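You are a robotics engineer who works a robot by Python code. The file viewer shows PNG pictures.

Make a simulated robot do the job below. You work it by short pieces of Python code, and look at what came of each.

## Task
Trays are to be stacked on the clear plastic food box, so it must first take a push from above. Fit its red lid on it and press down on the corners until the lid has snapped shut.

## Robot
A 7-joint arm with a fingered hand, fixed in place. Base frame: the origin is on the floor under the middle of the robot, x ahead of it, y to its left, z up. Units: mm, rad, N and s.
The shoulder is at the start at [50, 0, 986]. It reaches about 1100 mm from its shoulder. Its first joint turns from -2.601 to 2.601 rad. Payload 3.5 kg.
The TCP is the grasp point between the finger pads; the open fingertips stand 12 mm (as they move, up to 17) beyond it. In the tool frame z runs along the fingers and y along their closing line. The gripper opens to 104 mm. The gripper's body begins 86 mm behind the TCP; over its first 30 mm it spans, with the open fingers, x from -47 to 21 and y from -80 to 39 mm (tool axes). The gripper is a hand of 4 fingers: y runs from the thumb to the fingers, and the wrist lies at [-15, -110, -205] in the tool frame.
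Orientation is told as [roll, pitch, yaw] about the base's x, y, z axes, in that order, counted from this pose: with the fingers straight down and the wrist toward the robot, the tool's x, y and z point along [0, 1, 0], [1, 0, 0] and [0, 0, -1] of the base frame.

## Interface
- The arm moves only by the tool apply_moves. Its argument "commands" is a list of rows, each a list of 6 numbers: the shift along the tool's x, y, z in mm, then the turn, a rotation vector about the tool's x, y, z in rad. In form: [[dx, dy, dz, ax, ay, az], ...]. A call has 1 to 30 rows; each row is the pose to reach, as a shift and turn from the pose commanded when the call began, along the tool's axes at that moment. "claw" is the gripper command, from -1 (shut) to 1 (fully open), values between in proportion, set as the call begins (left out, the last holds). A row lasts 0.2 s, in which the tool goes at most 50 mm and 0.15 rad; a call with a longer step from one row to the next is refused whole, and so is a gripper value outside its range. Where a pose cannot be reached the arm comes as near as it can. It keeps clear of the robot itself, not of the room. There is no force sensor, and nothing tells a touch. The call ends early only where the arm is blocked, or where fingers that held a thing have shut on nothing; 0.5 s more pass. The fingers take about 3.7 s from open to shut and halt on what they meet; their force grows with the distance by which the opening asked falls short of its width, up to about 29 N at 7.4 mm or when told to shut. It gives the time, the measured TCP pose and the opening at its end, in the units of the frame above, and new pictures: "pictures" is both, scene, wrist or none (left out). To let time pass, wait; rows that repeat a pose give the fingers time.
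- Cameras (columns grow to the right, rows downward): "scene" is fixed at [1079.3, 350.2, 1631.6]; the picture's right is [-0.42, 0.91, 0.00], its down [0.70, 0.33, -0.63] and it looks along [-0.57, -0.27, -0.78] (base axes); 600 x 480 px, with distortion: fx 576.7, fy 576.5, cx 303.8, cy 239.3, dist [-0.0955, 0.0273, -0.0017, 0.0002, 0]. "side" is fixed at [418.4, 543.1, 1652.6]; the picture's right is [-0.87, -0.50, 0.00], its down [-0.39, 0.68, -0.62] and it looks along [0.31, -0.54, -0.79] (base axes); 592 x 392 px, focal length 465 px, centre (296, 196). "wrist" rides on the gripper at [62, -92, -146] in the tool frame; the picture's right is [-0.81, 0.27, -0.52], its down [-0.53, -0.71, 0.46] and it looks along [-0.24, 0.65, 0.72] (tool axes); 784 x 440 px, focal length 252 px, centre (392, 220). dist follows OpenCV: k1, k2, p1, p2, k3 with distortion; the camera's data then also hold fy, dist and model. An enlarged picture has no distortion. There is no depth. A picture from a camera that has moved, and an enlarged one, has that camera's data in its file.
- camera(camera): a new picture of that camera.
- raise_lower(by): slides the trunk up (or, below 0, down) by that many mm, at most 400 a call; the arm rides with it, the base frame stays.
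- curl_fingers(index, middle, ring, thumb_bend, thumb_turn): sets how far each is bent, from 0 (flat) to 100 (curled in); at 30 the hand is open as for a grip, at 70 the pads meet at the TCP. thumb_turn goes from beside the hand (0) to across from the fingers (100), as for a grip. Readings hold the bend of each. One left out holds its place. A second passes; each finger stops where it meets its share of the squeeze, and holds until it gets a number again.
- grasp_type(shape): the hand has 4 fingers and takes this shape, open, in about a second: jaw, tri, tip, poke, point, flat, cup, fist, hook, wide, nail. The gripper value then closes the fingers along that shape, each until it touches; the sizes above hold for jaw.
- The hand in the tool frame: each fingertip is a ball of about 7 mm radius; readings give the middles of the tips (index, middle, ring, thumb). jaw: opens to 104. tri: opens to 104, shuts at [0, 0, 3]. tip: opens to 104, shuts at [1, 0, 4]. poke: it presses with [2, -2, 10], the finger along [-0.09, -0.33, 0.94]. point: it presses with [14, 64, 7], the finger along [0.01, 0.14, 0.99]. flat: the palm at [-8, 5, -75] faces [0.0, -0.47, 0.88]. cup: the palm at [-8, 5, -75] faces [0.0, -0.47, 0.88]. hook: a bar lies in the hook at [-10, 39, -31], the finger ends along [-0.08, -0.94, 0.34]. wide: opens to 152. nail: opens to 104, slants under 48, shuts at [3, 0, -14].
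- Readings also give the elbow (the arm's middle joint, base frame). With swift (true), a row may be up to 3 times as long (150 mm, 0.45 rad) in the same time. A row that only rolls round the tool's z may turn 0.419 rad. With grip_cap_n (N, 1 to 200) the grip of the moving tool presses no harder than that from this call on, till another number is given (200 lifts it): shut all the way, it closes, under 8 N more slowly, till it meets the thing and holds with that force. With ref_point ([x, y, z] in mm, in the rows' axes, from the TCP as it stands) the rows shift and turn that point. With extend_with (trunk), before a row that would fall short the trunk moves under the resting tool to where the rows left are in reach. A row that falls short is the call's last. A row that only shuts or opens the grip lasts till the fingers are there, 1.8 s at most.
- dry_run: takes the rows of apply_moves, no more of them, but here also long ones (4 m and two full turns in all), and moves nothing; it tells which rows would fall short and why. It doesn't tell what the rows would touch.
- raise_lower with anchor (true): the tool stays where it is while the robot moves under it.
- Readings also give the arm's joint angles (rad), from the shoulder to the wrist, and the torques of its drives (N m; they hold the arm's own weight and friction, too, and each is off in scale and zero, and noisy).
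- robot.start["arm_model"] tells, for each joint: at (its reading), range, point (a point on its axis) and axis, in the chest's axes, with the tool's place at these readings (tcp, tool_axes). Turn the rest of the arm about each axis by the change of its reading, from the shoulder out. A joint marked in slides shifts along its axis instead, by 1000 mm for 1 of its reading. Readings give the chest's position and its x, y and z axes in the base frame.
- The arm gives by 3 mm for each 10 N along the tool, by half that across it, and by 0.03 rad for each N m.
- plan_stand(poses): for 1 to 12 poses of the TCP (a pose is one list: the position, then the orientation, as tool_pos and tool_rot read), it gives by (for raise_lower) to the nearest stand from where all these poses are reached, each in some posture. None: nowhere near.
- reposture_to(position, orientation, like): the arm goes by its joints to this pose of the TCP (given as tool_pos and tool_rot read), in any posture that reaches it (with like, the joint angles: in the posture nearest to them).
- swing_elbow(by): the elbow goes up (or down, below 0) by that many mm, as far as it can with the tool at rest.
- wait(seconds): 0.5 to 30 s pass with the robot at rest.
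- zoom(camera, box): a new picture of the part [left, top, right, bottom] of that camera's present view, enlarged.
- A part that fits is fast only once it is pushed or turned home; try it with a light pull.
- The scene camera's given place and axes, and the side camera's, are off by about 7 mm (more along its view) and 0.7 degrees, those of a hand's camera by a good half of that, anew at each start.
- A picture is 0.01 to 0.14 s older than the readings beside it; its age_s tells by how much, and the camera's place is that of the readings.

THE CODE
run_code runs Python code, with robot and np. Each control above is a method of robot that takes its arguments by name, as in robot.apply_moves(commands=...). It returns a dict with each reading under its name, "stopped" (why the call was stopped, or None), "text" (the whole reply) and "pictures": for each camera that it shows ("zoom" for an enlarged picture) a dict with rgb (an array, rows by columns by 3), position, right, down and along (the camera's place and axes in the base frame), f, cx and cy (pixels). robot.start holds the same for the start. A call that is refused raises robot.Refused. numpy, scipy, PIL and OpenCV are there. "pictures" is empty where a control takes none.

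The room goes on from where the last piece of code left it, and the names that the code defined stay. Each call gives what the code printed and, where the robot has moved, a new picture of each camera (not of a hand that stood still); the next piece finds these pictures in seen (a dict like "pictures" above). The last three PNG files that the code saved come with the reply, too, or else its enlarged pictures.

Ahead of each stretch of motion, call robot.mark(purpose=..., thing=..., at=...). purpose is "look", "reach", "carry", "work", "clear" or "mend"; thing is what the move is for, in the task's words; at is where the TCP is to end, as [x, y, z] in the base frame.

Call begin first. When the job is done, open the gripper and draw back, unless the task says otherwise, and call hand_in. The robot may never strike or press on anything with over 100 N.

Request:
begin()

```text
The code runs in /workdir/runs/start0.
time_s: 0.0
tool_pos: [443.5, 353.2, 1125.2]
tool_rot: [0.001, -0.001, 0.0]
grip_width: 103.7
shape: jaw
bend: [30.0, 30.0, 30.0, 30.0, 97.0]
fingertips: [[5.8, 58.1, 2.3], [-10.8, 59.1, 4.1], [-27.9, 58.4, -0.5], [0.2, -58.6, 2.3]]
joint angles: [-0.871, 2.234, 0.079, 0.079, -0.489, -1.759, 0.661]
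joint torques: [1.11, 14.76, 26.61, 16.14, -0.59, 0.49, -0.42]
elbow: [279.5, 275.2, 1271.5]
trunk travel left (down, up): [-471.0, 239.0]
chest position: [-0.0, 1.2, 986.4]
chest axes: [[1.0, 0.0004, 0.0007], [-0.0004, 1.0, -0.0009], [-0.0007, 0.0009, 1.0]]
at 0 s; pictures: scene, wrist, side
```

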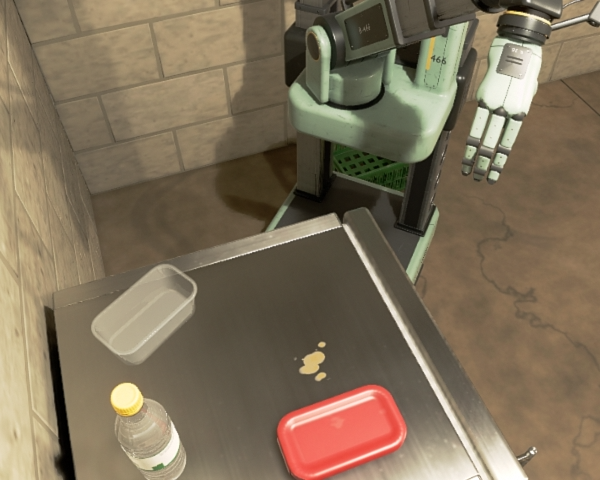

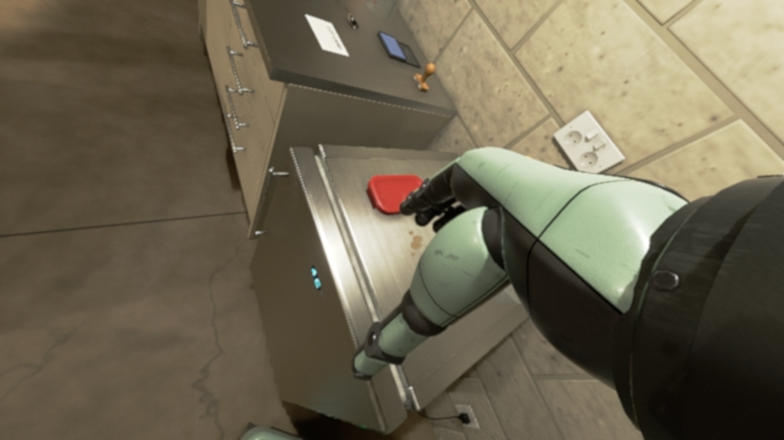

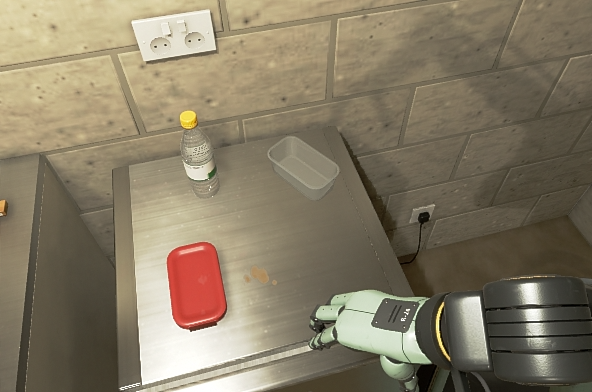

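```python
import numpy as np, cv2
from PIL import Image
print(robot.start.keys())
print(robot.start['arm_model'])
for k,v in robot.start['pictures'].items():
    print(k,{a:b for a,b in v.items() if a!='rgb'})
Z={}
def zoom(name,cam,box):
    r=robot.zoom(camera=cam,box=box)
    p=r['pictures']['zoom']; Z[name]=p
    Image.fromarray(p['rgb']).save(name+'.png')
    print(name,p['rgb'].shape,{a:b for a,b in p.items() if a!='rgb'})
    return p
zoom('sc_lid','scene',[262,360,422,480])
zoom('sc_box','scene',[70,250,230,378])
zoom('sd_lid','side',[130,230,280,340])
```

```text
dict_keys(['stopped', 'text', 'time_s', 'tool_pos', 'tool_rot', 'grip_width', 'shape', 'bend', 'fingertips', 'joint angles', 'joint torques', 'elbow', 'trunk travel left (down, up)', 'chest position', 'chest axes', 'pictures', 'arm_model'])
{'at': [-0.87144, 2.23489, 0.07941, 0.07941, -0.48782, -1.75877, 0.66078], 'range': [[-2.56563, 2.56563], [0.66323, 2.40855], [0.0, 0.24435], [0.0, 0.24435], [-2.86234, 2.86234], [-2.00713, 2.00713], [-3.00197, 3.00197]], 'point': [[50.6, -0.8, -129.4], [50.7, -0.9, 0.6], [233.0, 215.5, 222.1], [283.4, 275.3, 283.4], [283.4, 275.3, 283.4], [334.1, 335.5, 345.0], [373.2, 335.5, 293.1]], 'axis': [[-0.0007, 0.0009, -1.0], [0.7653, -0.6437, -0.0011], [0.5073, 0.6021, 0.6165], [0.5073, 0.6021, 0.6165], [0.5073, 0.6021, 0.6165], [0.4903, -0.79, 0.3681], [0.6014, 0.001, -0.799]], 'slides': [False, False, True, True, False, False, False], 'tcp': [444.4, 350.7, 139.8], 'tool_axes': [[0.0001, 1.0, 0.0013], [1.0, -0.0001, -0.0006], [-0.0006, 0.0013, -1.0]]}
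scene {'position': array([1079.3,  350.2, 1631.6]), 'right': array([-0.4224,  0.9064,  0.    ]), 'down': array([ 0.7035,  0.3279, -0.6306]), 'along': array([-0.5716, -0.2664, -0.7761]), 'f': 576.7, 'cx': 303.8, 'cy': 239.3, 'fy': 576.5, 'dist': array([-0.0955,  0.0273, -0.0017,  0.0002,  0.    ]), 'model': 'radial', 'age_s': 0.106}
wrist {'position': array([ 348. ,  414.5, 1270.4]), 'right': array([ 0.2757, -0.8094,  0.5186]), 'down': array([-0.7123, -0.5343, -0.4552]), 'along': array([ 0.6455, -0.2438, -0.7238]), 'f': 251.6, 'cx': 392.0, 'cy': 220.0, 'age_s': 0.108}
side {'position': array([ 418.4,  543.1, 1652.6]), 'right': array([-0.8682, -0.4962,  0.    ]), 'down': array([-0.3905,  0.6832, -0.617 ]), 'along': array([ 0.3062, -0.5357, -0.7869]), 'f': 464.9, 'cx': 296.0, 'cy': 196.0, 'age_s': 0.11}
sc_lid (479, 600, 3) {'position': array([1079.3,  350.2, 1631.6]), 'right': array([-0.4224,  0.9064,  0.    ]), 'down': array([ 0.7035,  0.3279, -0.6306]), 'along': array([-0.5716, -0.2664, -0.7761]), 'f': 2118.1, 'cx': 156.3, 'cy': -436.1, 'age_s': 0.106}
sc_box (479, 600, 3) {'position': array([1079.3,  350.2, 1631.6]), 'right': array([-0.4224,  0.9064,  0.    ]), 'down': array([ 0.7035,  0.3279, -0.6306]), 'along': array([-0.5716, -0.2664, -0.7761]), 'f': 2096.3, 'cx': 868.8, 'cy': -38.6, 'age_s': 0.106}
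sd_lid (392, 592, 3) {'position': array([ 418.4,  543.1, 1652.6]), 'right': array([-0.8682, -0.4962,  0.    ]), 'down': array([-0.3905,  0.6832, -0.617 ]), 'along': array([ 0.3062, -0.5357, -0.7869]), 'f': 1656.7, 'cx': 620.3, 'cy': -121.2, 'age_s': 0.11}
at 0 s; pictures: sc_lid.png, sc_box.png, sd_lid.png
```

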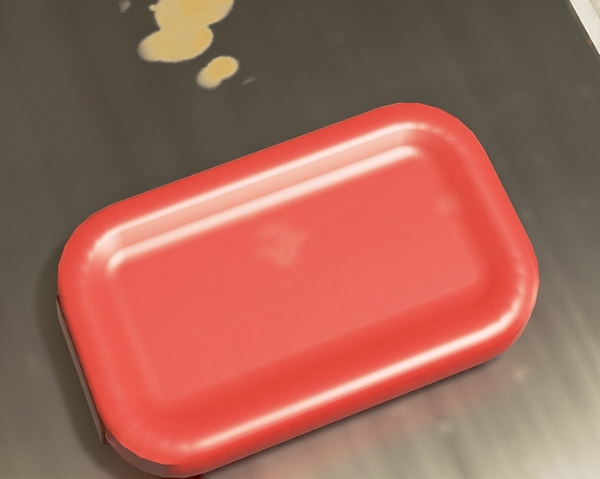

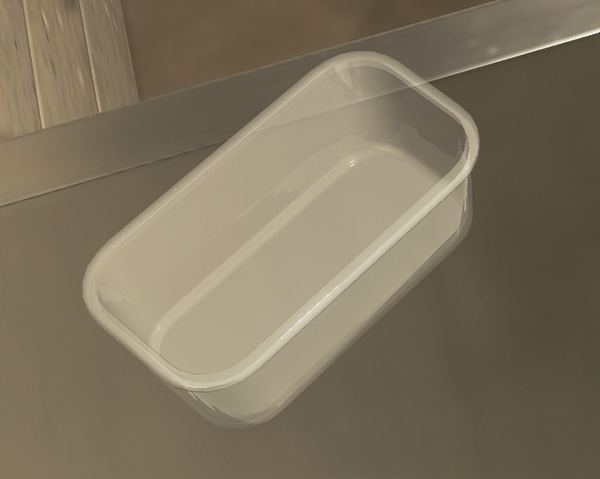

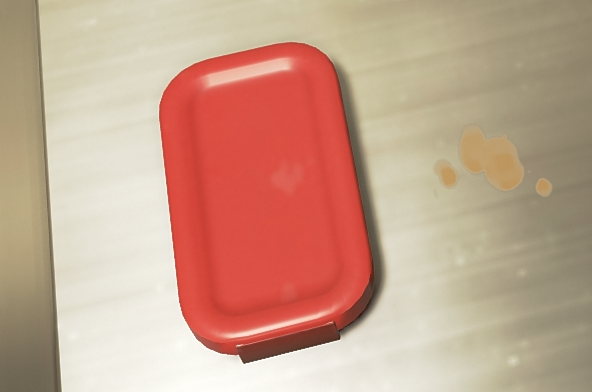

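```python
zoom('sd_box','side',[250,125,365,205])
zoom('sd_lid2','side',[160,285,240,340])
zoom('wr_lid','wrist',[350,160,460,225])
```

```text
sd_box (392, 592, 3) {'position': array([ 418.4,  543.1, 1652.6]), 'right': array([-0.8682, -0.4962,  0.    ]), 'down': array([-0.3905,  0.6832, -0.617 ]), 'along': array([ 0.3062, -0.5357, -0.7869]), 'f': 2278.0, 'cx': 239.7, 'cy': 347.9, 'age_s': 0.11}
sd_lid2 (392, 592, 3) {'position': array([ 418.4,  543.1, 1652.6]), 'right': array([-0.8682, -0.4962,  0.    ]), 'down': array([-0.3905,  0.6832, -0.617 ]), 'along': array([ 0.3062, -0.5357, -0.7869]), 'f': 3313.5, 'cx': 980.2, 'cy': -634.3, 'age_s': 0.11}
wr_lid (440, 784, 3) {'position': array([ 348. ,  414.5, 1270.4]), 'right': array([ 0.2757, -0.8094,  0.5186]), 'down': array([-0.7123, -0.5343, -0.4552]), 'along': array([ 0.6455, -0.2438, -0.7238]), 'f': 1703.0, 'cx': 304.0, 'cy': 406.2, 'age_s': 0.108}
at 0 s; pictures: sd_box.png, sd_lid2.png, wr_lid.png
```

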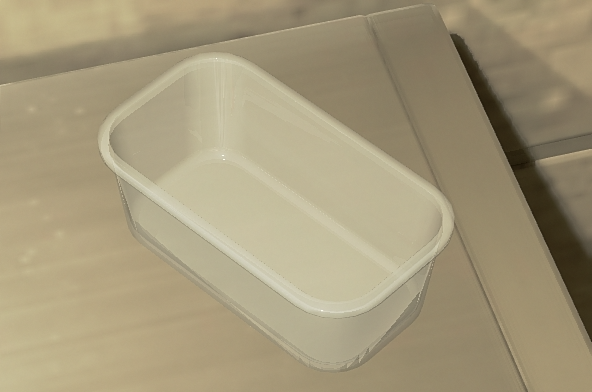

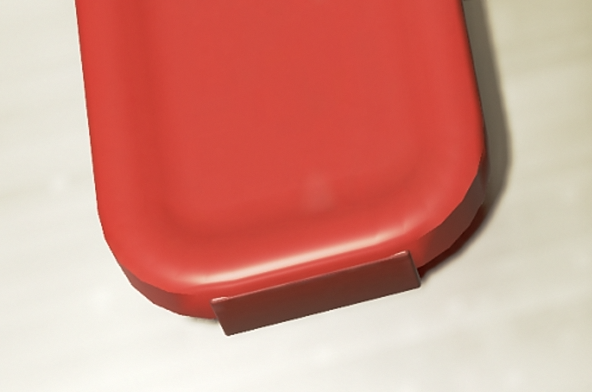

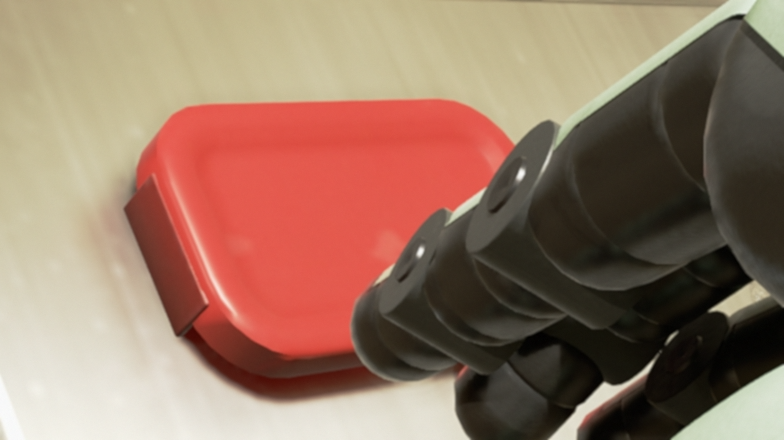

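```python
from scipy.optimize import least_squares
from scipy.spatial.transform import Rotation as Rot
def ray(p,uv):
    u,v=uv
    if 'dist' in p and p.get('dist') is not None:
        K=np.array([[p['f'],0,p['cx']],[0,p.get('fy',p['f']),p['cy']],[0,0,1]])
        x,y=cv2.undistortPoints(np.array([[[u,v]]],float),K,np.array(p['dist']))[0,0]
    else:
        x=(u-p['cx'])/p['f']; y=(v-p['cy'])/p['f']
    d=x*np.array(p['right'])+y*np.array(p['down'])+np.array(p['along'])
    return np.array(p['position'],float),d/np.linalg.norm(d)
def proj(p,X):
    X=np.atleast_2d(X)-p['position']
    z=X@p['along']; x=X@p['right']/z; y=X@p['down']/z
    if 'dist' in p and p.get('dist') is not None:
        k1,k2,p1,p2,k3=p['dist']; r2=x*x+y*y; s=1+k1*r2+k2*r2**2+k3*r2**3
        x,y=x*s+2*p1*x*y+p2*(r2+2*x*x), y*s+p1*(r2+2*y*y)+2*p2*x*y
    return np.c_[p['cx']+p['f']*x,p['cy']+p.get('fy',p['f'])*y]
def tri(obs):
    A=np.zeros((3,3));b=np.zeros(3);rs=[ray(p,uv) for p,uv in obs]
    for o,d in rs:
        M=np.eye(3)-np.outer(d,d);A+=M;b+=M@o
    X=np.linalg.solve(A,b)
    return X,[round(float(np.linalg.norm(np.cross(X-o,d))),1) for o,d in rs]
def onz(p,uv,z):
    o,d=ray(p,uv);return o+d*(z-o[2])/d[2]
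np.set_printoptions(precision=2,suppress=True)
S=robot.start['pictures']
print('stain small',tri([(Z['sc_lid'],(219,70)),(Z['sd_lid'],(446,174))]))
print('lid smudge',tri([(Z['sc_lid'],(281,243)),(Z['sd_lid'],(287,177))]))
print('lid smudge2',tri([(Z['sc_lid'],(447,206)),(Z['sd_lid'],(289,292))]))
print('lid smudge2',tri([(Z['sc_lid'],(447,206)),(Z['sd_lid'],(289,292)),(Z['wr_lid'],(240,245))]))
print('cap',tri([(S['scene'],(125,396)),(S['side'],(188,116))]))
print('box',tri([(Z['sc_box'],(281,221)),(Z['sd_box'],(276,185))]))
zoom('sc_st','scene',[280,330,350,386]);zoom('sd_st','side',[230,255,290,295]);zoom('wr_st','wrist',[385,220,445,260])
```

```text
stain small (array([719.35, 210.88, 829.53]), [0.2, 0.2])
lid smudge (array([784.06, 264.36, 852.86]), [0.1, 0.1])
lid smudge2 (array([743.83, 316.24, 851.83]), [0.4, 0.4])
lid smudge2 (array([746.51, 319.03, 865.06]), [3.7, 7.4, 6.2])
cap (array([ 929.39,   65.87, 1047.6 ]), [0.7, 0.7])
box (array([754.15, -76.68, 873.94]), [1.0, 1.0])
sc_st (479, 600, 3) {'position': array([1079.3,  350.2, 1631.6]), 'right': array([-0.42,  0.91,  0.  ]), 'down': array([ 0.7 ,  0.33, -0.63]), 'along': array([-0.57, -0.27, -0.78]), 'f': 4850.8, 'cx': 205.0, 'cy': -765.7, 'age_s': 0.106}
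sd_st (392, 592, 3) {'position': array([ 418.4,  543.1, 1652.6]), 'right': array([-0.87, -0.5 ,  0.  ]), 'down': array([-0.39,  0.68, -0.62]), 'along': array([ 0.31, -0.54, -0.79]), 'f': 4556.0, 'cx': 648.8, 'cy': -578.2, 'age_s': 0.11}
wr_st (440, 784, 3) {'position': array([ 348. ,  414.5, 1270.4]), 'right': array([ 0.28, -0.81,  0.52]), 'down': array([-0.71, -0.53, -0.46]), 'along': array([ 0.65, -0.24, -0.72]), 'f': 2767.3, 'cx': 139.0, 'cy': -0.0, 'age_s': 0.108}
at 0 s; pictures: sc_st.png, sd_st.png, wr_st.png
```

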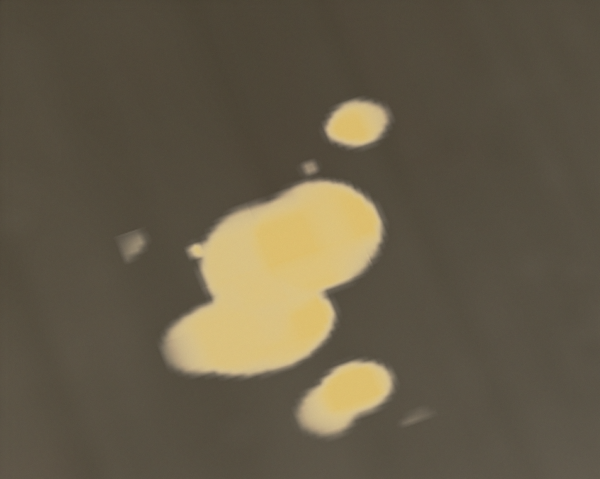

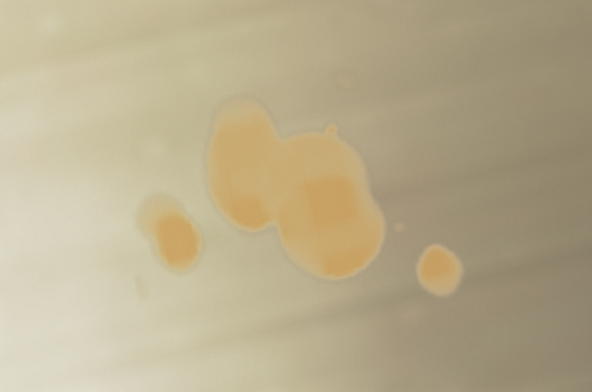

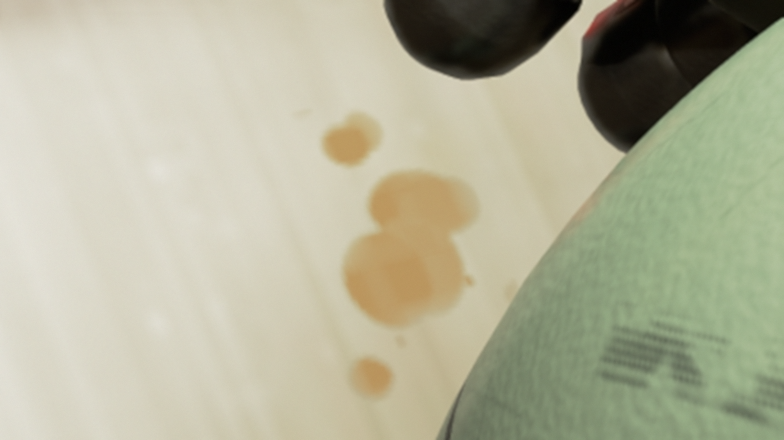

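```python
R0=np.array([[0,1,0],[1,0,0],[0,0,-1]],float).T
def Rtool(rpy): return Rot.from_euler('xyz',rpy).as_matrix()@R0
def rpy_of(R): return Rot.from_matrix(R@R0.T).as_euler('xyz')
def tips(r): return np.array(r['tool_pos'])+np.array(r['fingertips'])@Rtool(r['tool_rot']).T
T0=tips(robot.start);print(T0)
def draw(p,pts,name,rad=None,lines=None,scale=1.5):
    im=cv2.resize(p['rgb'],None,fx=scale,fy=scale,interpolation=cv2.INTER_CUBIC)
    if pts is not None:
      for X in np.atleast_2d(pts):
        uv=proj(p,X)[0]*scale
        rr=3 if rad is None else rad*p['f']/((X-p['position'])@p['along'])*scale
        cv2.circle(im,(int(uv[0]*16),int(uv[1]*16)),int(rr*16),(0,255,255),1,cv2.LINE_AA,4)
    if lines is not None:
      for L in lines:
        uv=proj(p,L)*scale
        cv2.polylines(im,[(uv*16).astype(np.int32)],False,(0,255,255),1,cv2.LINE_AA,4)
    Image.fromarray(im).save(name+'.png')
p=zoom('sc_h','scene',[440,120,530,195]);draw(p,T0,'sc_h',7)
p=zoom('sd_h','side',[295,295,385,360]);draw(p,T0,'sd_h',7)
p=zoom('wr_h','wrist',[300,180,560,400]);draw(p,T0,'wr_h',7)
```

```text
[[ 501.6   359.   1122.96]
 [ 502.6   342.4  1121.15]
 [ 501.9   325.3  1125.73]
 [ 384.9   353.4  1122.84]]
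sc_h (479, 600, 3) {'position': array([1079.3,  350.2, 1631.6]), 'right': array([-0.42,  0.91,  0.  ]), 'down': array([ 0.7 ,  0.33, -0.63]), 'along': array([-0.57, -0.27, -0.78]), 'f': 3596.6, 'cx': -845.0, 'cy': 756.4, 'age_s': 0.106}
sd_h (392, 592, 3) {'position': array([ 418.4,  543.1, 1652.6]), 'right': array([-0.87, -0.5 ,  0.  ]), 'down': array([-0.39,  0.68, -0.62]), 'along': array([ 0.31, -0.54, -0.79]), 'f': 2803.7, 'cx': 30.6, 'cy': -597.0, 'age_s': 0.11}
wr_h (440, 784, 3) {'position': array([ 348. ,  414.5, 1270.4]), 'right': array([ 0.28, -0.81,  0.52]), 'down': array([-0.71, -0.53, -0.46]), 'along': array([ 0.65, -0.24, -0.72]), 'f': 503.2, 'cx': 316.0, 'cy': 80.0, 'age_s': 0.108}
at 0 s; pictures: sc_h.png, sd_h.png, wr_h.png
```

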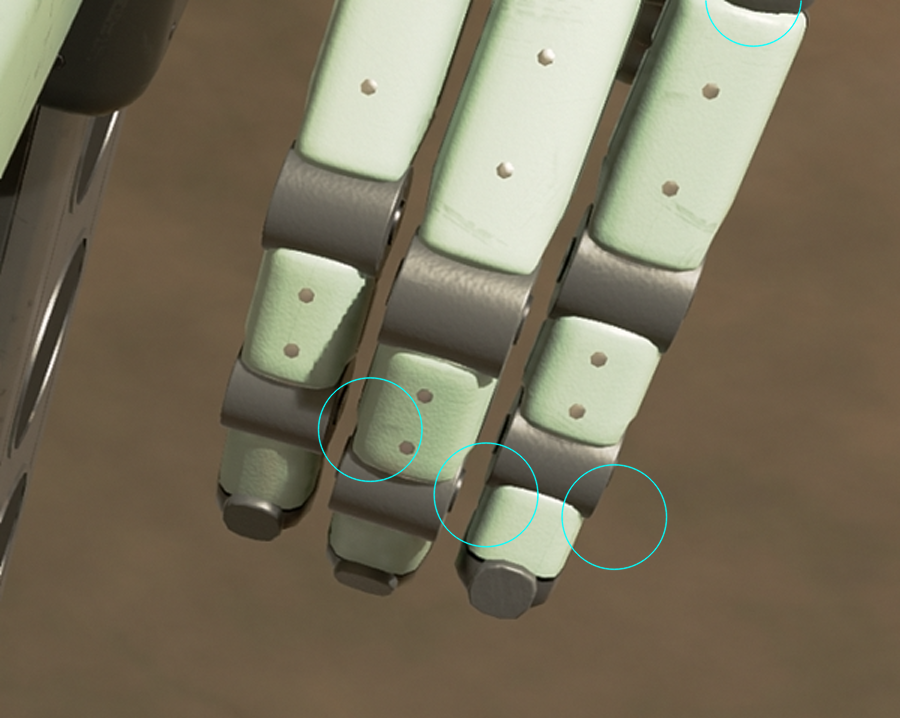

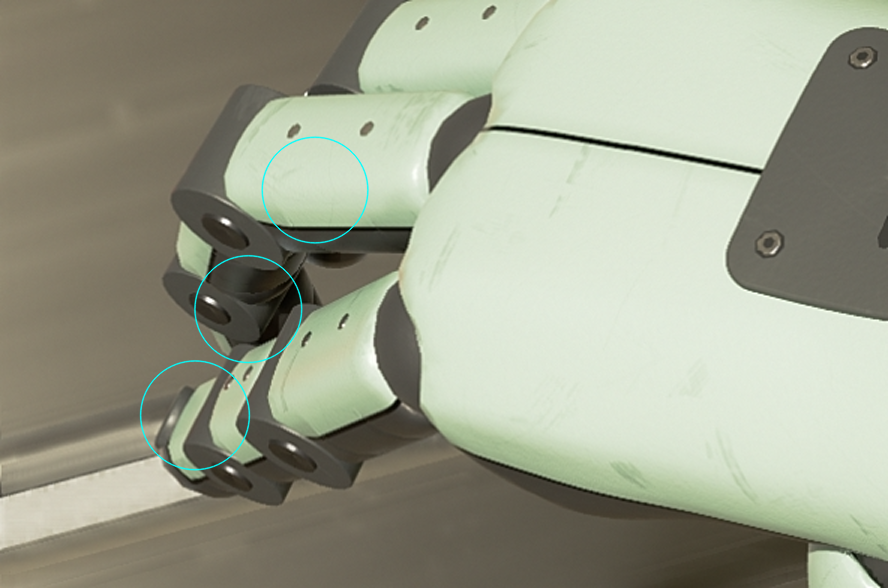

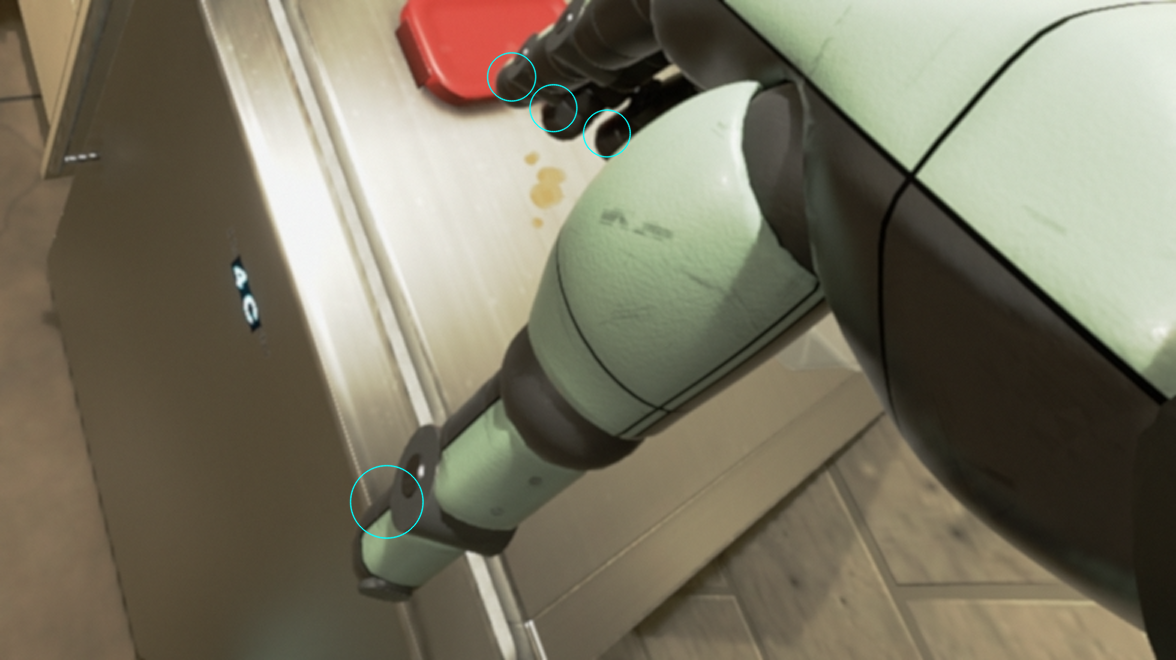

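```python
zoom('sc_c1','scene',[35,265,115,329]);zoom('sd_c1','side',[305,112,365,152]);zoom('wr_c2','wrist',[360,360,480,428])
```

```text
sc_c1 (479, 600, 3) {'position': array([1079.3,  350.2, 1631.6]), 'right': array([-0.42,  0.91,  0.  ]), 'down': array([ 0.7 ,  0.33, -0.63]), 'along': array([-0.57, -0.27, -0.78]), 'f': 4099.9, 'cx': 1956.7, 'cy': -181.1, 'age_s': 0.106}
sd_c1 (392, 592, 3) {'position': array([ 418.4,  543.1, 1652.6]), 'right': array([-0.87, -0.5 ,  0.  ]), 'down': array([-0.39,  0.68, -0.62]), 'along': array([ 0.31, -0.54, -0.79]), 'f': 4556.0, 'cx': -86.2, 'cy': 823.2, 'age_s': 0.11}
wr_c2 (440, 784, 3) {'position': array([ 348. ,  414.5, 1270.4]), 'right': array([ 0.28, -0.81,  0.52]), 'down': array([-0.71, -0.53, -0.46]), 'along': array([ 0.65, -0.24, -0.72]), 'f': 1627.9, 'cx': 210.8, 'cy': -905.9, 'age_s': 0.108}
at 0 s; pictures: sc_c1.png, sd_c1.png, wr_c2.png
```

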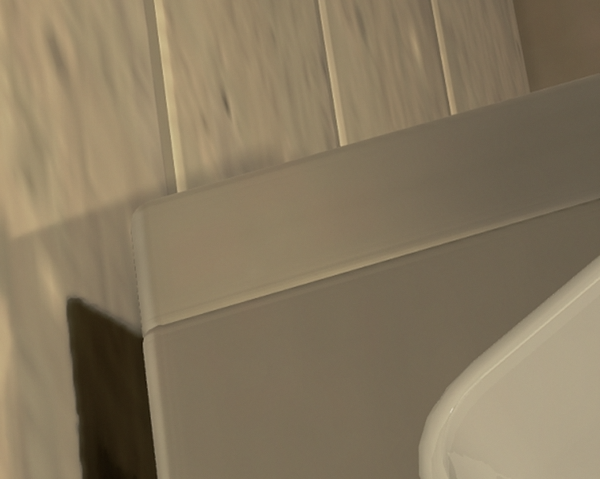

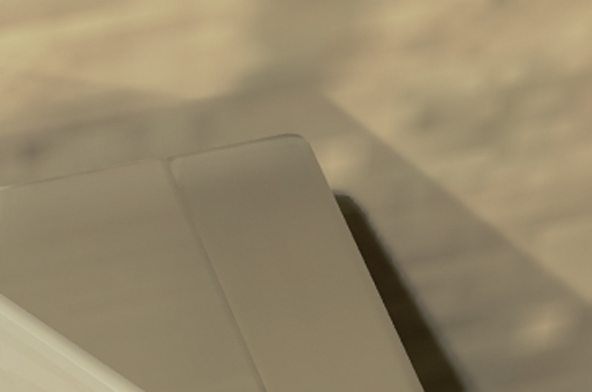

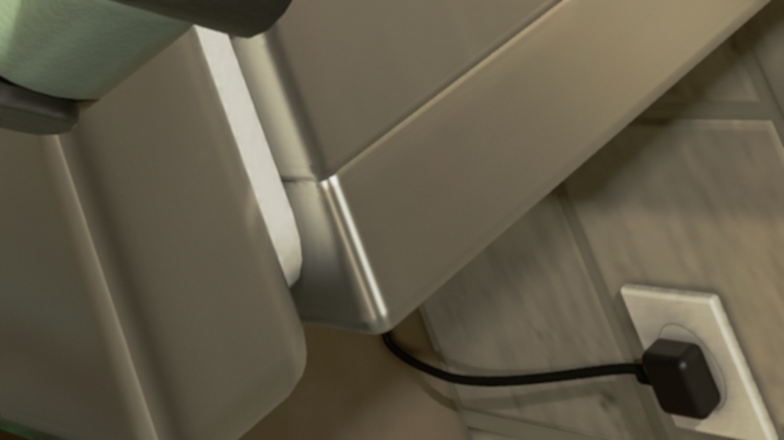

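```python
zoom('sc_c2','scene',[310,190,390,254]);zoom('sd_c3','side',[100,352,160,392]);zoom('wr_c3','wrist',[260,130,360,186])
```

```text
sc_c2 (479, 600, 3) {'position': array([1079.3,  350.2, 1631.6]), 'right': array([-0.42,  0.91,  0.  ]), 'down': array([ 0.7 ,  0.33, -0.63]), 'along': array([-0.57, -0.27, -0.78]), 'f': 4299.7, 'cx': -45.4, 'cy': 368.6, 'age_s': 0.106}
sd_c3 (392, 592, 3) {'position': array([ 418.4,  543.1, 1652.6]), 'right': array([-0.87, -0.5 ,  0.  ]), 'down': array([-0.39,  0.68, -0.62]), 'along': array([ 0.31, -0.54, -0.79]), 'f': 4556.0, 'cx': 1922.8, 'cy': -1528.8, 'age_s': 0.11}
wr_c3 (440, 784, 3) {'position': array([ 348. ,  414.5, 1270.4]), 'right': array([ 0.28, -0.81,  0.52]), 'down': array([-0.71, -0.53, -0.46]), 'along': array([ 0.65, -0.24, -0.72]), 'f': 1972.4, 'cx': 1034.9, 'cy': 706.1, 'age_s': 0.108}
at 0 s; pictures: sc_c2.png, sd_c3.png, wr_c3.png
```

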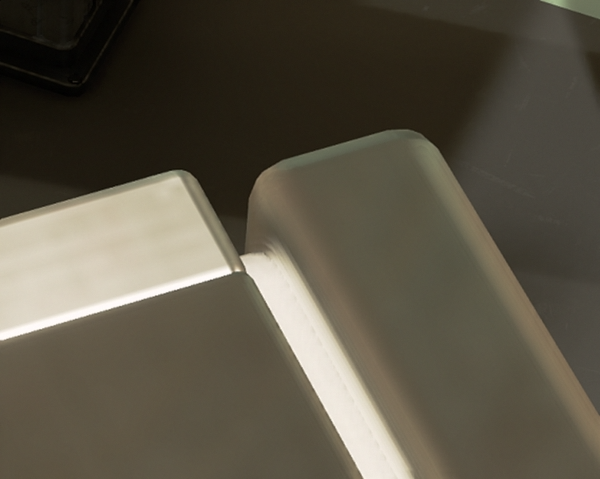

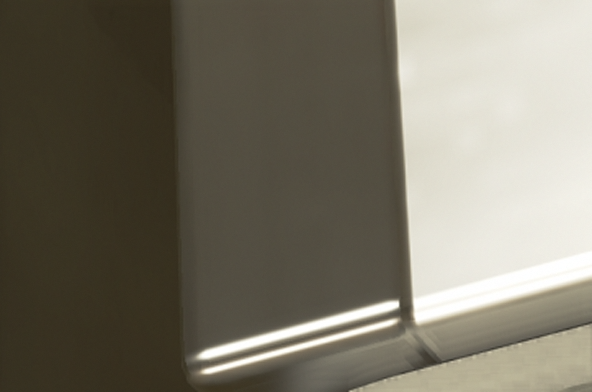

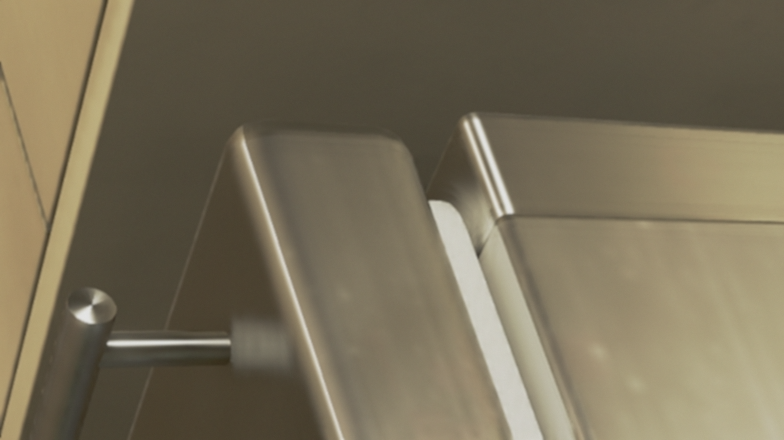

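```python
p=zoom('wr_f','wrist',[385,180,485,240]);draw(p,T0,'wr_f',7,scale=1)
p=zoom('wr_t','wrist',[320,315,440,390]);draw(p,T0,'wr_t',7,scale=1)
p=zoom('sd_t','side',[370,340,448,392]);draw(p,T0,'sd_t',7,scale=1)
```

```text
wr_f (440, 784, 3) {'position': array([ 348. ,  414.5, 1270.4]), 'right': array([ 0.28, -0.81,  0.52]), 'down': array([-0.71, -0.53, -0.46]), 'along': array([ 0.65, -0.24, -0.72]), 'f': 1844.9, 'cx': 76.7, 'cy': 293.3, 'age_s': 0.108}
wr_t (440, 784, 3) {'position': array([ 348. ,  414.5, 1270.4]), 'right': array([ 0.28, -0.81,  0.52]), 'down': array([-0.71, -0.53, -0.46]), 'along': array([ 0.65, -0.24, -0.72]), 'f': 1475.9, 'cx': 462.4, 'cy': -557.3, 'age_s': 0.108}
sd_t (392, 592, 3) {'position': array([ 418.4,  543.1, 1652.6]), 'right': array([-0.87, -0.5 ,  0.  ]), 'down': array([-0.39,  0.68, -0.62]), 'along': array([ 0.31, -0.54, -0.79]), 'f': 3504.6, 'cx': -555.8, 'cy': -1085.5, 'age_s': 0.11}
at 0 s; pictures: wr_f.png, wr_t.png, sd_t.png
```

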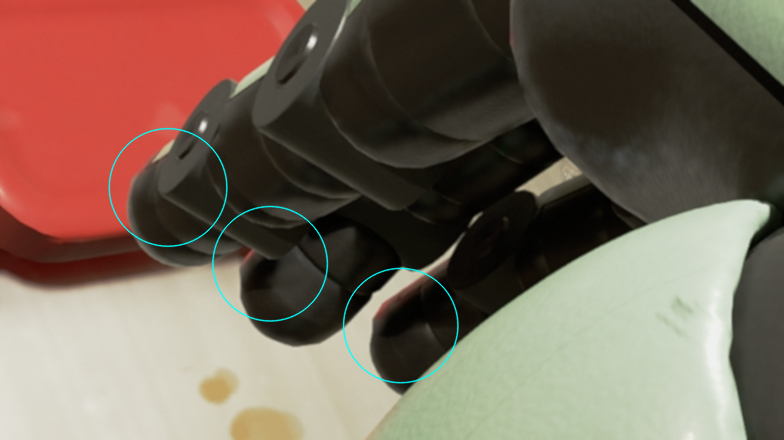

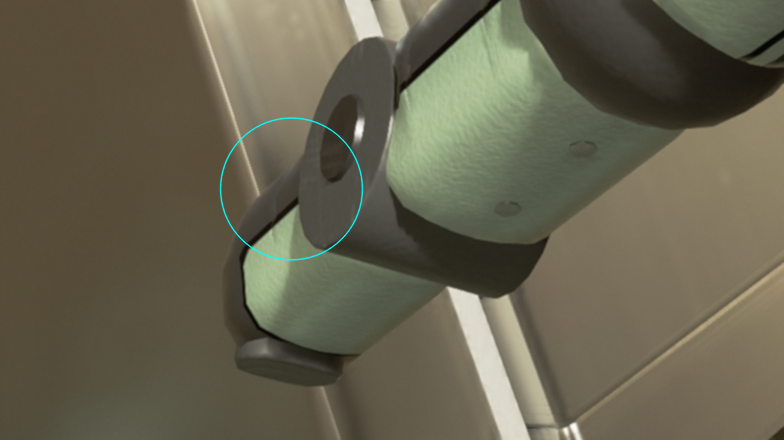

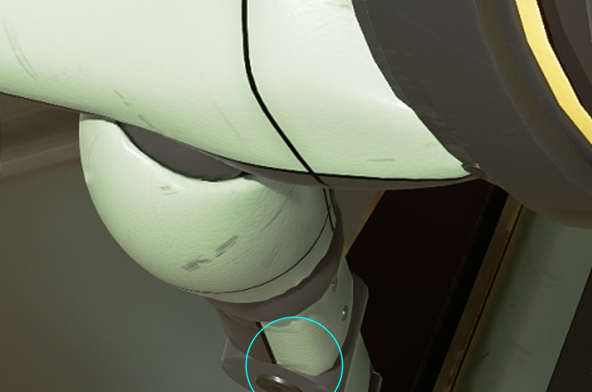

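```python
def camframe(p): return np.array([p['right'],p['down'],p['along']],float)
def kind(p):
    if np.allclose(p['position'],S['scene']['position'],atol=1): return 'scene'
    if np.allclose(p['position'],S['side']['position'],atol=1): return 'side'
    return 'wrist'
CAL={k:np.zeros(6) for k in ('scene','side','wrist')}
def cor(p,cal=None):
    cal=CAL if cal is None else cal
    e=cal[kind(p)]; A=camframe(p)
    u,_,vt=np.linalg.svd(A);A=u@vt
    q=dict(p); q['position']=np.array(p['position'])+e[:3]@A
    A2=Rot.from_rotvec(e[3:]).as_matrix()@A
    q['right'],q['down'],q['along']=A2
    return q
OBS={ # name: list of (zoomname,uv,sigma_mm)
 's1':[('sc_st',(357,122),.3),('sd_st',(439,269),.3),('wr_st',(371,377),.4)],
 's2':[('sc_st',(310,167),.3),('sd_st',(399,227),.3),('wr_st',(401,342),.4)],
 's3':[('sc_st',(196,250),.3),('sd_st',(331,129),.3),('wr_st',(469,280),.4)],
 's4':[('sc_st',(132,244),.5),('sd_st',(344,79),.5)],
 's5':[('sc_st',(346,397),.4),('sd_st',(170,232),.4),('wr_st',(351,139),.4)],
 's6':[('sc_st',(417,416),.5),('sd_st',(141,287),.5),('wr_st',(302,113),.6)],
 'c1':[('sc_c1',(150,331),1),('sd_c1',(168,161),1)],
 'c1b':[('sc_c1',(138,209),1.5),('sd_c1',(301,137),1.5)],
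 'c2':[('sc_c2',(240,271),1),('wr_c2',(328,178),1)],
 'c2b':[('sc_c2',(182,174),1.5),('wr_c2',(385,322),1.5)],
 'c3':[('sd_c3',(408,318),1),('wr_c3',(505,216),1)],
 'c3b':[('sd_c3',(193,368),1.5),('wr_c3',(468,117),1.5)],
 'L1':[('sc_lid',(281,243),.8),('sd_lid',(287,177),.8)],
 'L2':[('sc_lid',(447,206),1),('sd_lid',(289,292),1),('wr_lid',(240,245),1)],
}
KNOWN=[('sc_h',(508/1.5,560/1.5),T0[0],1),('sc_h',(380/1.5,538/1.5),T0[1],1),('sc_h',(268/1.5,482/1.5),T0[2],1),
 ('sd_h',(213/1.5,444/1.5),T0[0],1),
 ('wr_f',(187,207),T0[0],.7),('wr_f',(297,289),T0[1],.7),('wr_f',(428,343),T0[2],.7),('wr_t',(295,290),T0[3],1)]
def res_pt(q,uv,X):
    d=(X-q['position'])@q['along']
    return (proj(q,X)[0]-uv)*d/q['f']
def BA(verbose=True):
    names=list(OBS)
    X0=[tri([(cor(Z[z]),uv) for z,uv,s in OBS[n]])[0] for n in names]
    x0=np.r_[CAL['scene'],CAL['side'],CAL['wrist'],830,np.ravel(X0)]
    def f(x,pr=False):
        cal={'scene':x[:6],'side':x[6:12],'wrist':x[12:18]};zt=x[18];P=x[19:].reshape(-1,3)
        C={}
        def g(z):
            if z not in C: C[z]=cor(Z[z],cal)
            return C[z]
        sg=np.array([5,5,8,.009,.009,.009])
        r=[x[:6]/sg,x[6:12]/sg,x[12:18]/(sg*.6)]
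        for n,X in zip(names,P):
            for z,uv,s in OBS[n]:
                e=res_pt(g(z),uv,X);r.append(e/s)
                if pr and np.abs(e/s).max()>1.5: print(n,z,e)
            if n[0]=='s': r.append([(X[2]-zt)/.2])
            if n[0]=='c': r.append([(X[2]-zt+1)/1.])
        for z,uv,X,s in KNOWN:
            e=res_pt(g(z),uv,X);r.append(e/s)
            if pr: print('known',z,e)
        return np.concatenate(r)
    sol=least_squares(f,x0,x_scale=np.r_[np.tile([1,1,1,.001,.001,.001],3),np.ones(len(x0)-18)])
    x=sol.x;f(x,verbose)
    cov=np.linalg.inv(sol.jac.T@sol.jac);sd=np.sqrt(np.diag(cov))
    for i,k in enumerate(('scene','side','wrist')):
        CAL[k]=x[6*i:6*i+6].copy();print(k,CAL[k][:3],np.degrees(CAL[k][3:]))
    print('cost',sol.cost,'zt',x[18],sd[18])
    PT=dict(zip(names,x[19:].reshape(-1,3)))
    if verbose:
        for n,s in zip(names,sd[19:].reshape(-1,3)): print(n,PT[n],s)
    return x[18],PT
ZT,PT=BA()
```

```text
known sc_h [0.16 0.28]
known sc_h [0.26 0.37]
known sc_h [-0.23 -0.75]
known sd_h [ 0.84 -0.2 ]
known wr_f [-0.02 -0.13]
known wr_f [-0.46 -0.45]
known wr_f [0.2  0.81]
known wr_t [ 0.13 -1.35]
scene [ 4.27 -2.68  0.35] [-0.4  -0.65 -0.46]
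side [ 3.99 -1.94  2.41] [-0.07  0.76  0.01]
wrist [-1.79 -3.45 10.2 ] [ 0.2  -0.04  0.05]
cost 11.37231137898295 zt 856.2282444171376 2.42716264170906
s1 [668.44 203.07 856.28] [1.77 1.55 2.42]
s2 [680.09 198.97 856.22] [1.84 1.59 2.43]
s3 [703.47 187.26 856.22] [1.97 1.69 2.44]
s4 [707.18 176.45 856.23] [2.03 1.79 2.43]
s5 [718.34 222.37 856.2 ] [2.02 1.54 2.44]
s6 [716.61 234.95 856.23] [2.01 1.49 2.43]
c1 [ 790.09 -212.99  855.11] [3.35 4.8  2.65]
c1b [ 765.16 -237.18  855.14] [3.39 5.07 2.63]
c2 [433.98 142.51 855.21] [1.59 2.05 2.54]
c2b [410.7  117.94 855.21] [1.86 2.4  2.58]
c3 [761.5  471.93 855.26] [2.51 1.62 2.6 ]
c3b [786.83 496.26 855.1 ] [2.87 1.9  2.62]
L1 [781.15 273.85 877.59] [2.38 1.55 2.73]
L2 [742.2  324.34 876.69] [2.15 1.37 2.54]
at 0 s; pictures: none, as the robot has not moved
```

```python
def rrect(a,b,r,n=10):
    pts=[]
    for k,(sx,sy) in enumerate([(1,1),(-1,1),(-1,-1),(1,-1)]):
        t=np.linspace(k*np.pi/2,(k+1)*np.pi/2,n)
        pts.append(np.c_[sx*(a-r)+r*np.cos(t),sy*(b-r)+r*np.sin(t)])
    return np.vstack(pts)
def place(P2,x,y,z,th):
    c,s=np.cos(th),np.sin(th)
    return np.c_[x+c*P2[:,0]-s*P2[:,1],y+s*P2[:,0]+c*P2[:,1],np.full(len(P2),z)]
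def sdf(P,x,y,th,a,b,r):
    c,s=np.cos(th),np.sin(th);dx=P[:,0]-x;dy=P[:,1]-y
    u=np.abs(c*dx+s*dy)-(a-r);v=np.abs(-s*dx+c*dy)-(b-r)
    return np.hypot(np.maximum(u,0),np.maximum(v,0))+np.minimum(np.maximum(u,v),0)-r
def ortho(p,x,y,z,th,w=220,h=150,s=4):
    uu,vv=np.meshgrid((np.arange(w*s)+.5)/s-w/2,h/2-(np.arange(h*s)+.5)/s)
    P=place(np.c_[uu.ravel(),vv.ravel()],x,y,z,th)
    uv=(proj(p,P)-.5).astype(np.float32).reshape(h*s,w*s,2)
    return cv2.remap(p['rgb'],uv[...,0],uv[...,1],cv2.INTER_CUBIC)
bx_sc=[(83,290),(91,263),(150,207),(250,125),(325,62),(358,51),(392,59),(440,91),(470,115),(479,143),(470,172),(400,235),(320,312),(245,377),(205,391),(170,384),(130,355),(93,317)]
bx_sd=[(98,140),(107,116),(150,84),(190,59),(218,52),(246,60),(330,118),(430,183),(449,201),(455,221),(446,247),(410,278),(370,308),(335,318),(300,308),(210,245),(120,177),(104,160)]
def fitbox():
    cs=[cor(Z['sc_box']),cor(Z['sd_box'])]
    def f(x):
        P=np.array([onz(c,uv,x[6]) for c,L in zip(cs,(bx_sc,bx_sd)) for uv in L])
        return sdf(P,*x[:6])
    sol=least_squares(f,[750,-60,1.6,80,45,20,910]);print(sol.x,np.degrees(sol.x[2]),sol.fun);return sol.x
B=fitbox()
Image.fromarray(np.vstack([ortho(cor(Z[k]),B[0],B[1],B[6],B[2]) for k in('sc_box','sd_box')])).save('o.png')
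Image.fromarray(np.vstack([ortho(cor(Z[k]),790,275,880,np.radians(-50)) for k in('sc_lid','sd_lid')])).save('o2.png')
```

```text
[750.52 -48.02   1.33  44.21  77.69 -16.68 913.1 ] 76.44051180795616 [-3.83 -0.42  1.74  0.59  0.27 -3.25  2.71  3.33  2.24 -5.63  0.02 -0.7
  0.18 -1.36 -3.9   2.31  3.56  1.55 -5.28  2.4   2.59  0.6  -3.91  1.14
  0.36  1.28 -1.06 -3.46  3.34  3.52  2.12 -4.91  0.9   1.81  0.7  -1.56]
at 0 s; pictures: o.png, o2.png
```

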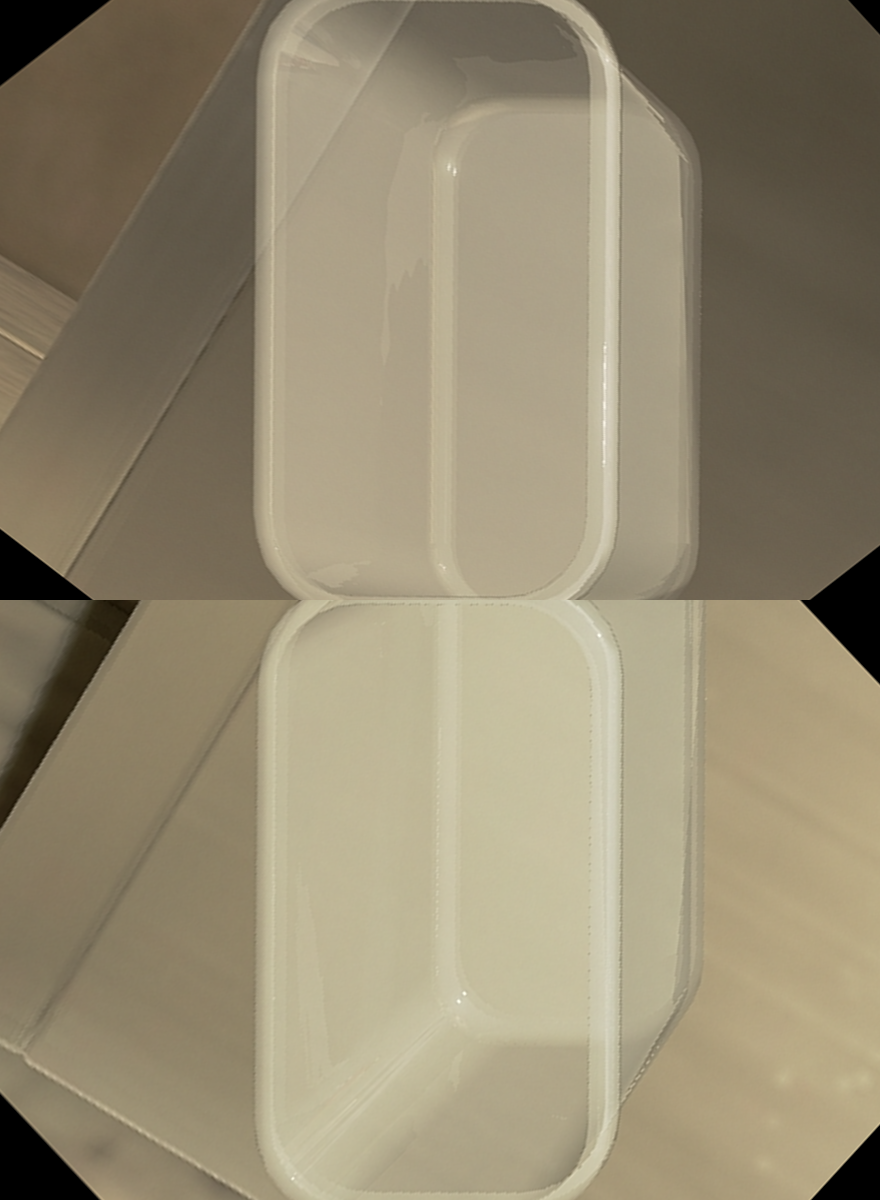

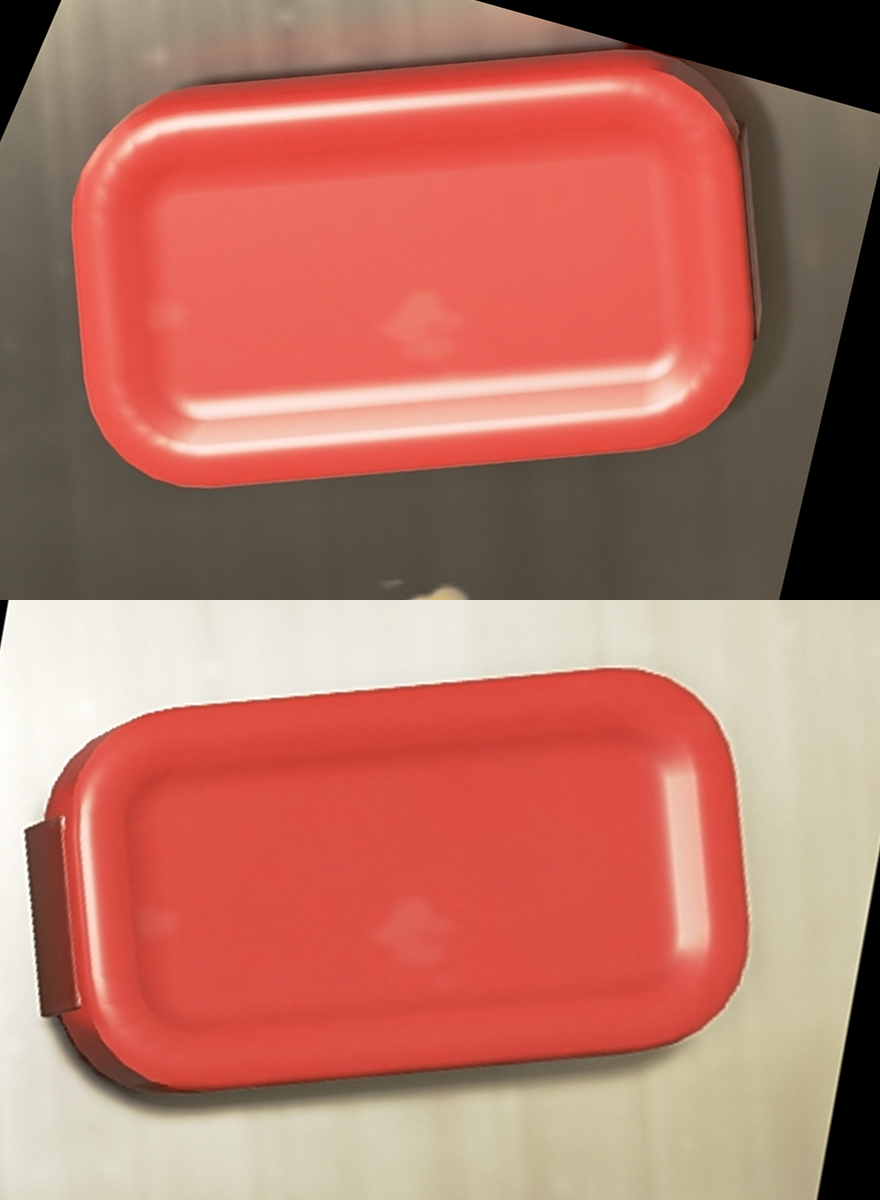

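```python
from scipy.spatial import ConvexHull
def fitbox():
    cs=[cor(Z['sc_box']),cor(Z['sd_box'])]
    def f(x):
        P=np.array([onz(c,uv,x[6]) for c,L in zip(cs,(bx_sc,bx_sd)) for uv in L])
        return sdf(P,*x[:6])
    sol=least_squares(f,[750,-50,-.24,80,45,20,910]);print(sol.x,np.degrees(sol.x[2]),sol.fun);return sol.x
B=fitbox()
def redness(p):
    im=p['rgb'].astype(np.float32)
    return (im[...,0]-im[...,1])/(im[...,0]+im[...,1]+10)
def redcontour(p,th=0.2):
    m=(cv2.GaussianBlur(redness(p),(0,0),.7)>th).astype(np.uint8)
    cs,_=cv2.findContours(m,cv2.RETR_EXTERNAL,cv2.CHAIN_APPROX_NONE)
    c=max(cs,key=cv2.contourArea)[:,0,:].astype(float)+.5
    h,w=m.shape
    return c[(c[:,0]>3)&(c[:,0]<w-3)&(c[:,1]>3)&(c[:,1]<h-3)]
for n,ob in dict(tabTL=[('sd_lid2',(213,299)),('wr_lid',(155,174))],tabTR=[('sd_lid2',(409,252)),('wr_lid',(208,305))],tabBL=[('sd_lid2',(226,335)),('wr_lid',(124,209))],tabBR=[('sd_lid2',(421,287)),('wr_lid',(177,337))]).items():
    print(n,tri([(cor(Z[a]),b) for a,b in ob]))
zoom('sc_tab','scene',[262,425,332,480]);zoom('sc_lr','scene',[360,400,430,456])
```

```text
[750.09 -48.53  -0.24  80.67  45.05  26.28 912.93] -14.01432730705693 [-0.27 -0.17  0.17 -0.57  0.3   0.98 -0.31  0.15 -0.29 -0.92 -0.26 -1.19
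  0.03 -0.51 -0.04 -0.12  0.84 -0.69 -0.46  0.21  0.07 -0.35  1.28 -0.06
 -1.01  0.37 -0.   -0.35  0.04  0.15 -0.32  0.99  0.42  1.43  0.76 -0.31]
tabTL (array([746.43, 359.58, 877.83]), [0.2, 0.2])
tabTR (array([712.26, 325.77, 877.4 ]), [0.1, 0.1])
tabBL (array([747.33, 360.08, 855.44]), [0.3, 0.3])
tabBR (array([712.  , 325.99, 856.91]), [0.3, 0.3])
sc_tab (479, 600, 3) {'position': array([1079.3,  350.2, 1631.6]), 'right': array([-0.42,  0.91,  0.  ]), 'down': array([ 0.7 ,  0.33, -0.63]), 'along': array([-0.57, -0.27, -0.78]), 'f': 4800.7, 'cx': 357.8, 'cy': -1564.8, 'age_s': 0.106}
sc_lr (479, 600, 3) {'position': array([1079.3,  350.2, 1631.6]), 'right': array([-0.42,  0.91,  0.  ]), 'down': array([ 0.7 ,  0.33, -0.63]), 'along': array([-0.57, -0.27, -0.78]), 'f': 4696.8, 'cx': -454.8, 'cy': -1322.3, 'age_s': 0.106}
at 0 s; pictures: sc_tab.png, sc_lr.png
```

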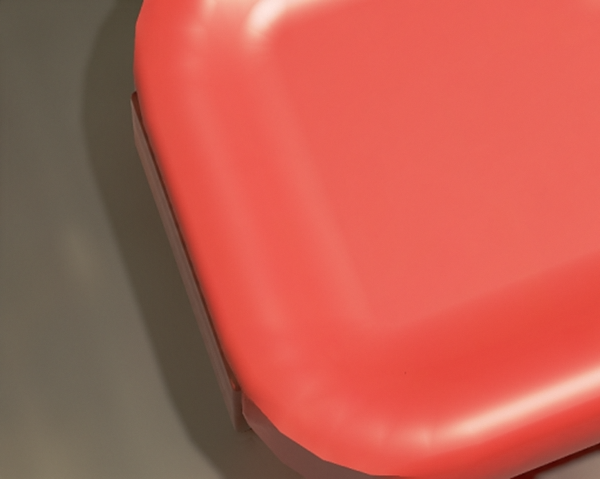

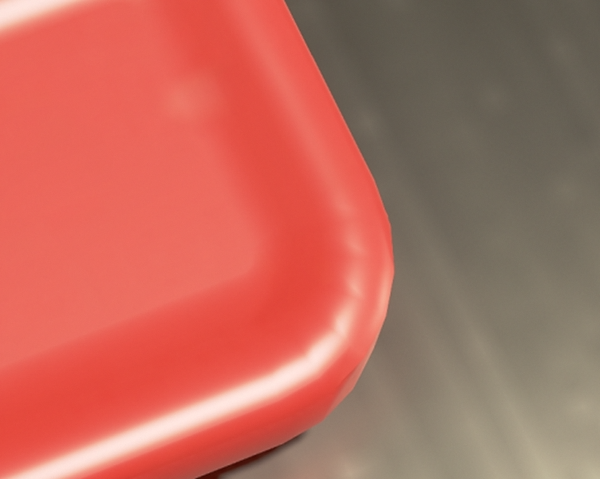

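```python
def lidpts(a,b,r,h,rho,n=6):
    # local frame: z=0 at skirt bottom, top at h
    L=[np.c_[rrect(a,b,r,n),np.zeros(4*n)]]
    for t in np.linspace(0,np.pi/2,5):
        d=rho*(1-np.cos(t));L.append(np.c_[rrect(a-d,b-d,r-d,n),np.full(4*n,h-rho+rho*np.sin(t))])
    return np.vstack(L)
def hull_res(c,P,uv):
    q=proj(c,P);H=ConvexHull(q)
    d=(uv@H.equations[:,:2].T+H.equations[:,2]).max(1)
    return d*((P.mean(0)-c['position'])@c['along'])/c['f']
def hull_line(c,P):
    H=ConvexHull(proj(c,P));return P[np.r_[H.vertices,H.vertices[0]]]
def Rz(t): return Rot.from_euler('z',t).as_matrix()
c1=redcontour(Z['sc_lid'],.2); c1=c1[~((c1[:,0]<215)&(c1[:,1]>290))][::8]
c2=redcontour(Z['sd_lid'],.25); c2=c2[~((c2[:,1]>285)&(c2[:,0]>232))][::6]
c3=np.array([(130,287),(150,303),(180,316),(205,319),(440,258),(470,228),(484,195),(485,160)],float)
c4=np.array([(185,105),(300,102),(440,99),(472,107),(500,130),(160,130),(141,155),(215,350),(250,372),(285,377),(340,370)],float)
LD=[('sc_lid',c1),('sd_lid',c2),('sd_lid2',np.repeat(c3,3,0)),('wr_lid',np.repeat(c4,3,0))]
def fitlid():
    def f(x):
        P=lidpts(*x[4:9])@Rz(x[3]).T+x[:3]
        return np.concatenate([hull_res(cor(Z[k]),P,uv) for k,uv in LD]+[[(x[8]-3.5)/1.]])
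    sol=least_squares(f,[790,280,868,-.78,84,48,28,13,3.5],loss='soft_l1',f_scale=.4);print(sol.x,np.degrees(sol.x[3]),np.std(sol.fun));return sol.x
LID=fitlid()
P=lidpts(*LID[4:9])@Rz(LID[3]).T+LID[:3]
for k in ('sc_lid','sd_lid','wr_lid'): draw(cor(Z[k]),None,k+'_fit',lines=[hull_line(cor(Z[k]),P)])
```

```text
[789.3  284.36 862.6   -0.79  83.1   47.83  28.75  19.99   3.05] -45.057993892773375 0.5234100782293423
at 0 s; pictures: sc_lid_fit.png, sd_lid_fit.png, wr_lid_fit.png
```

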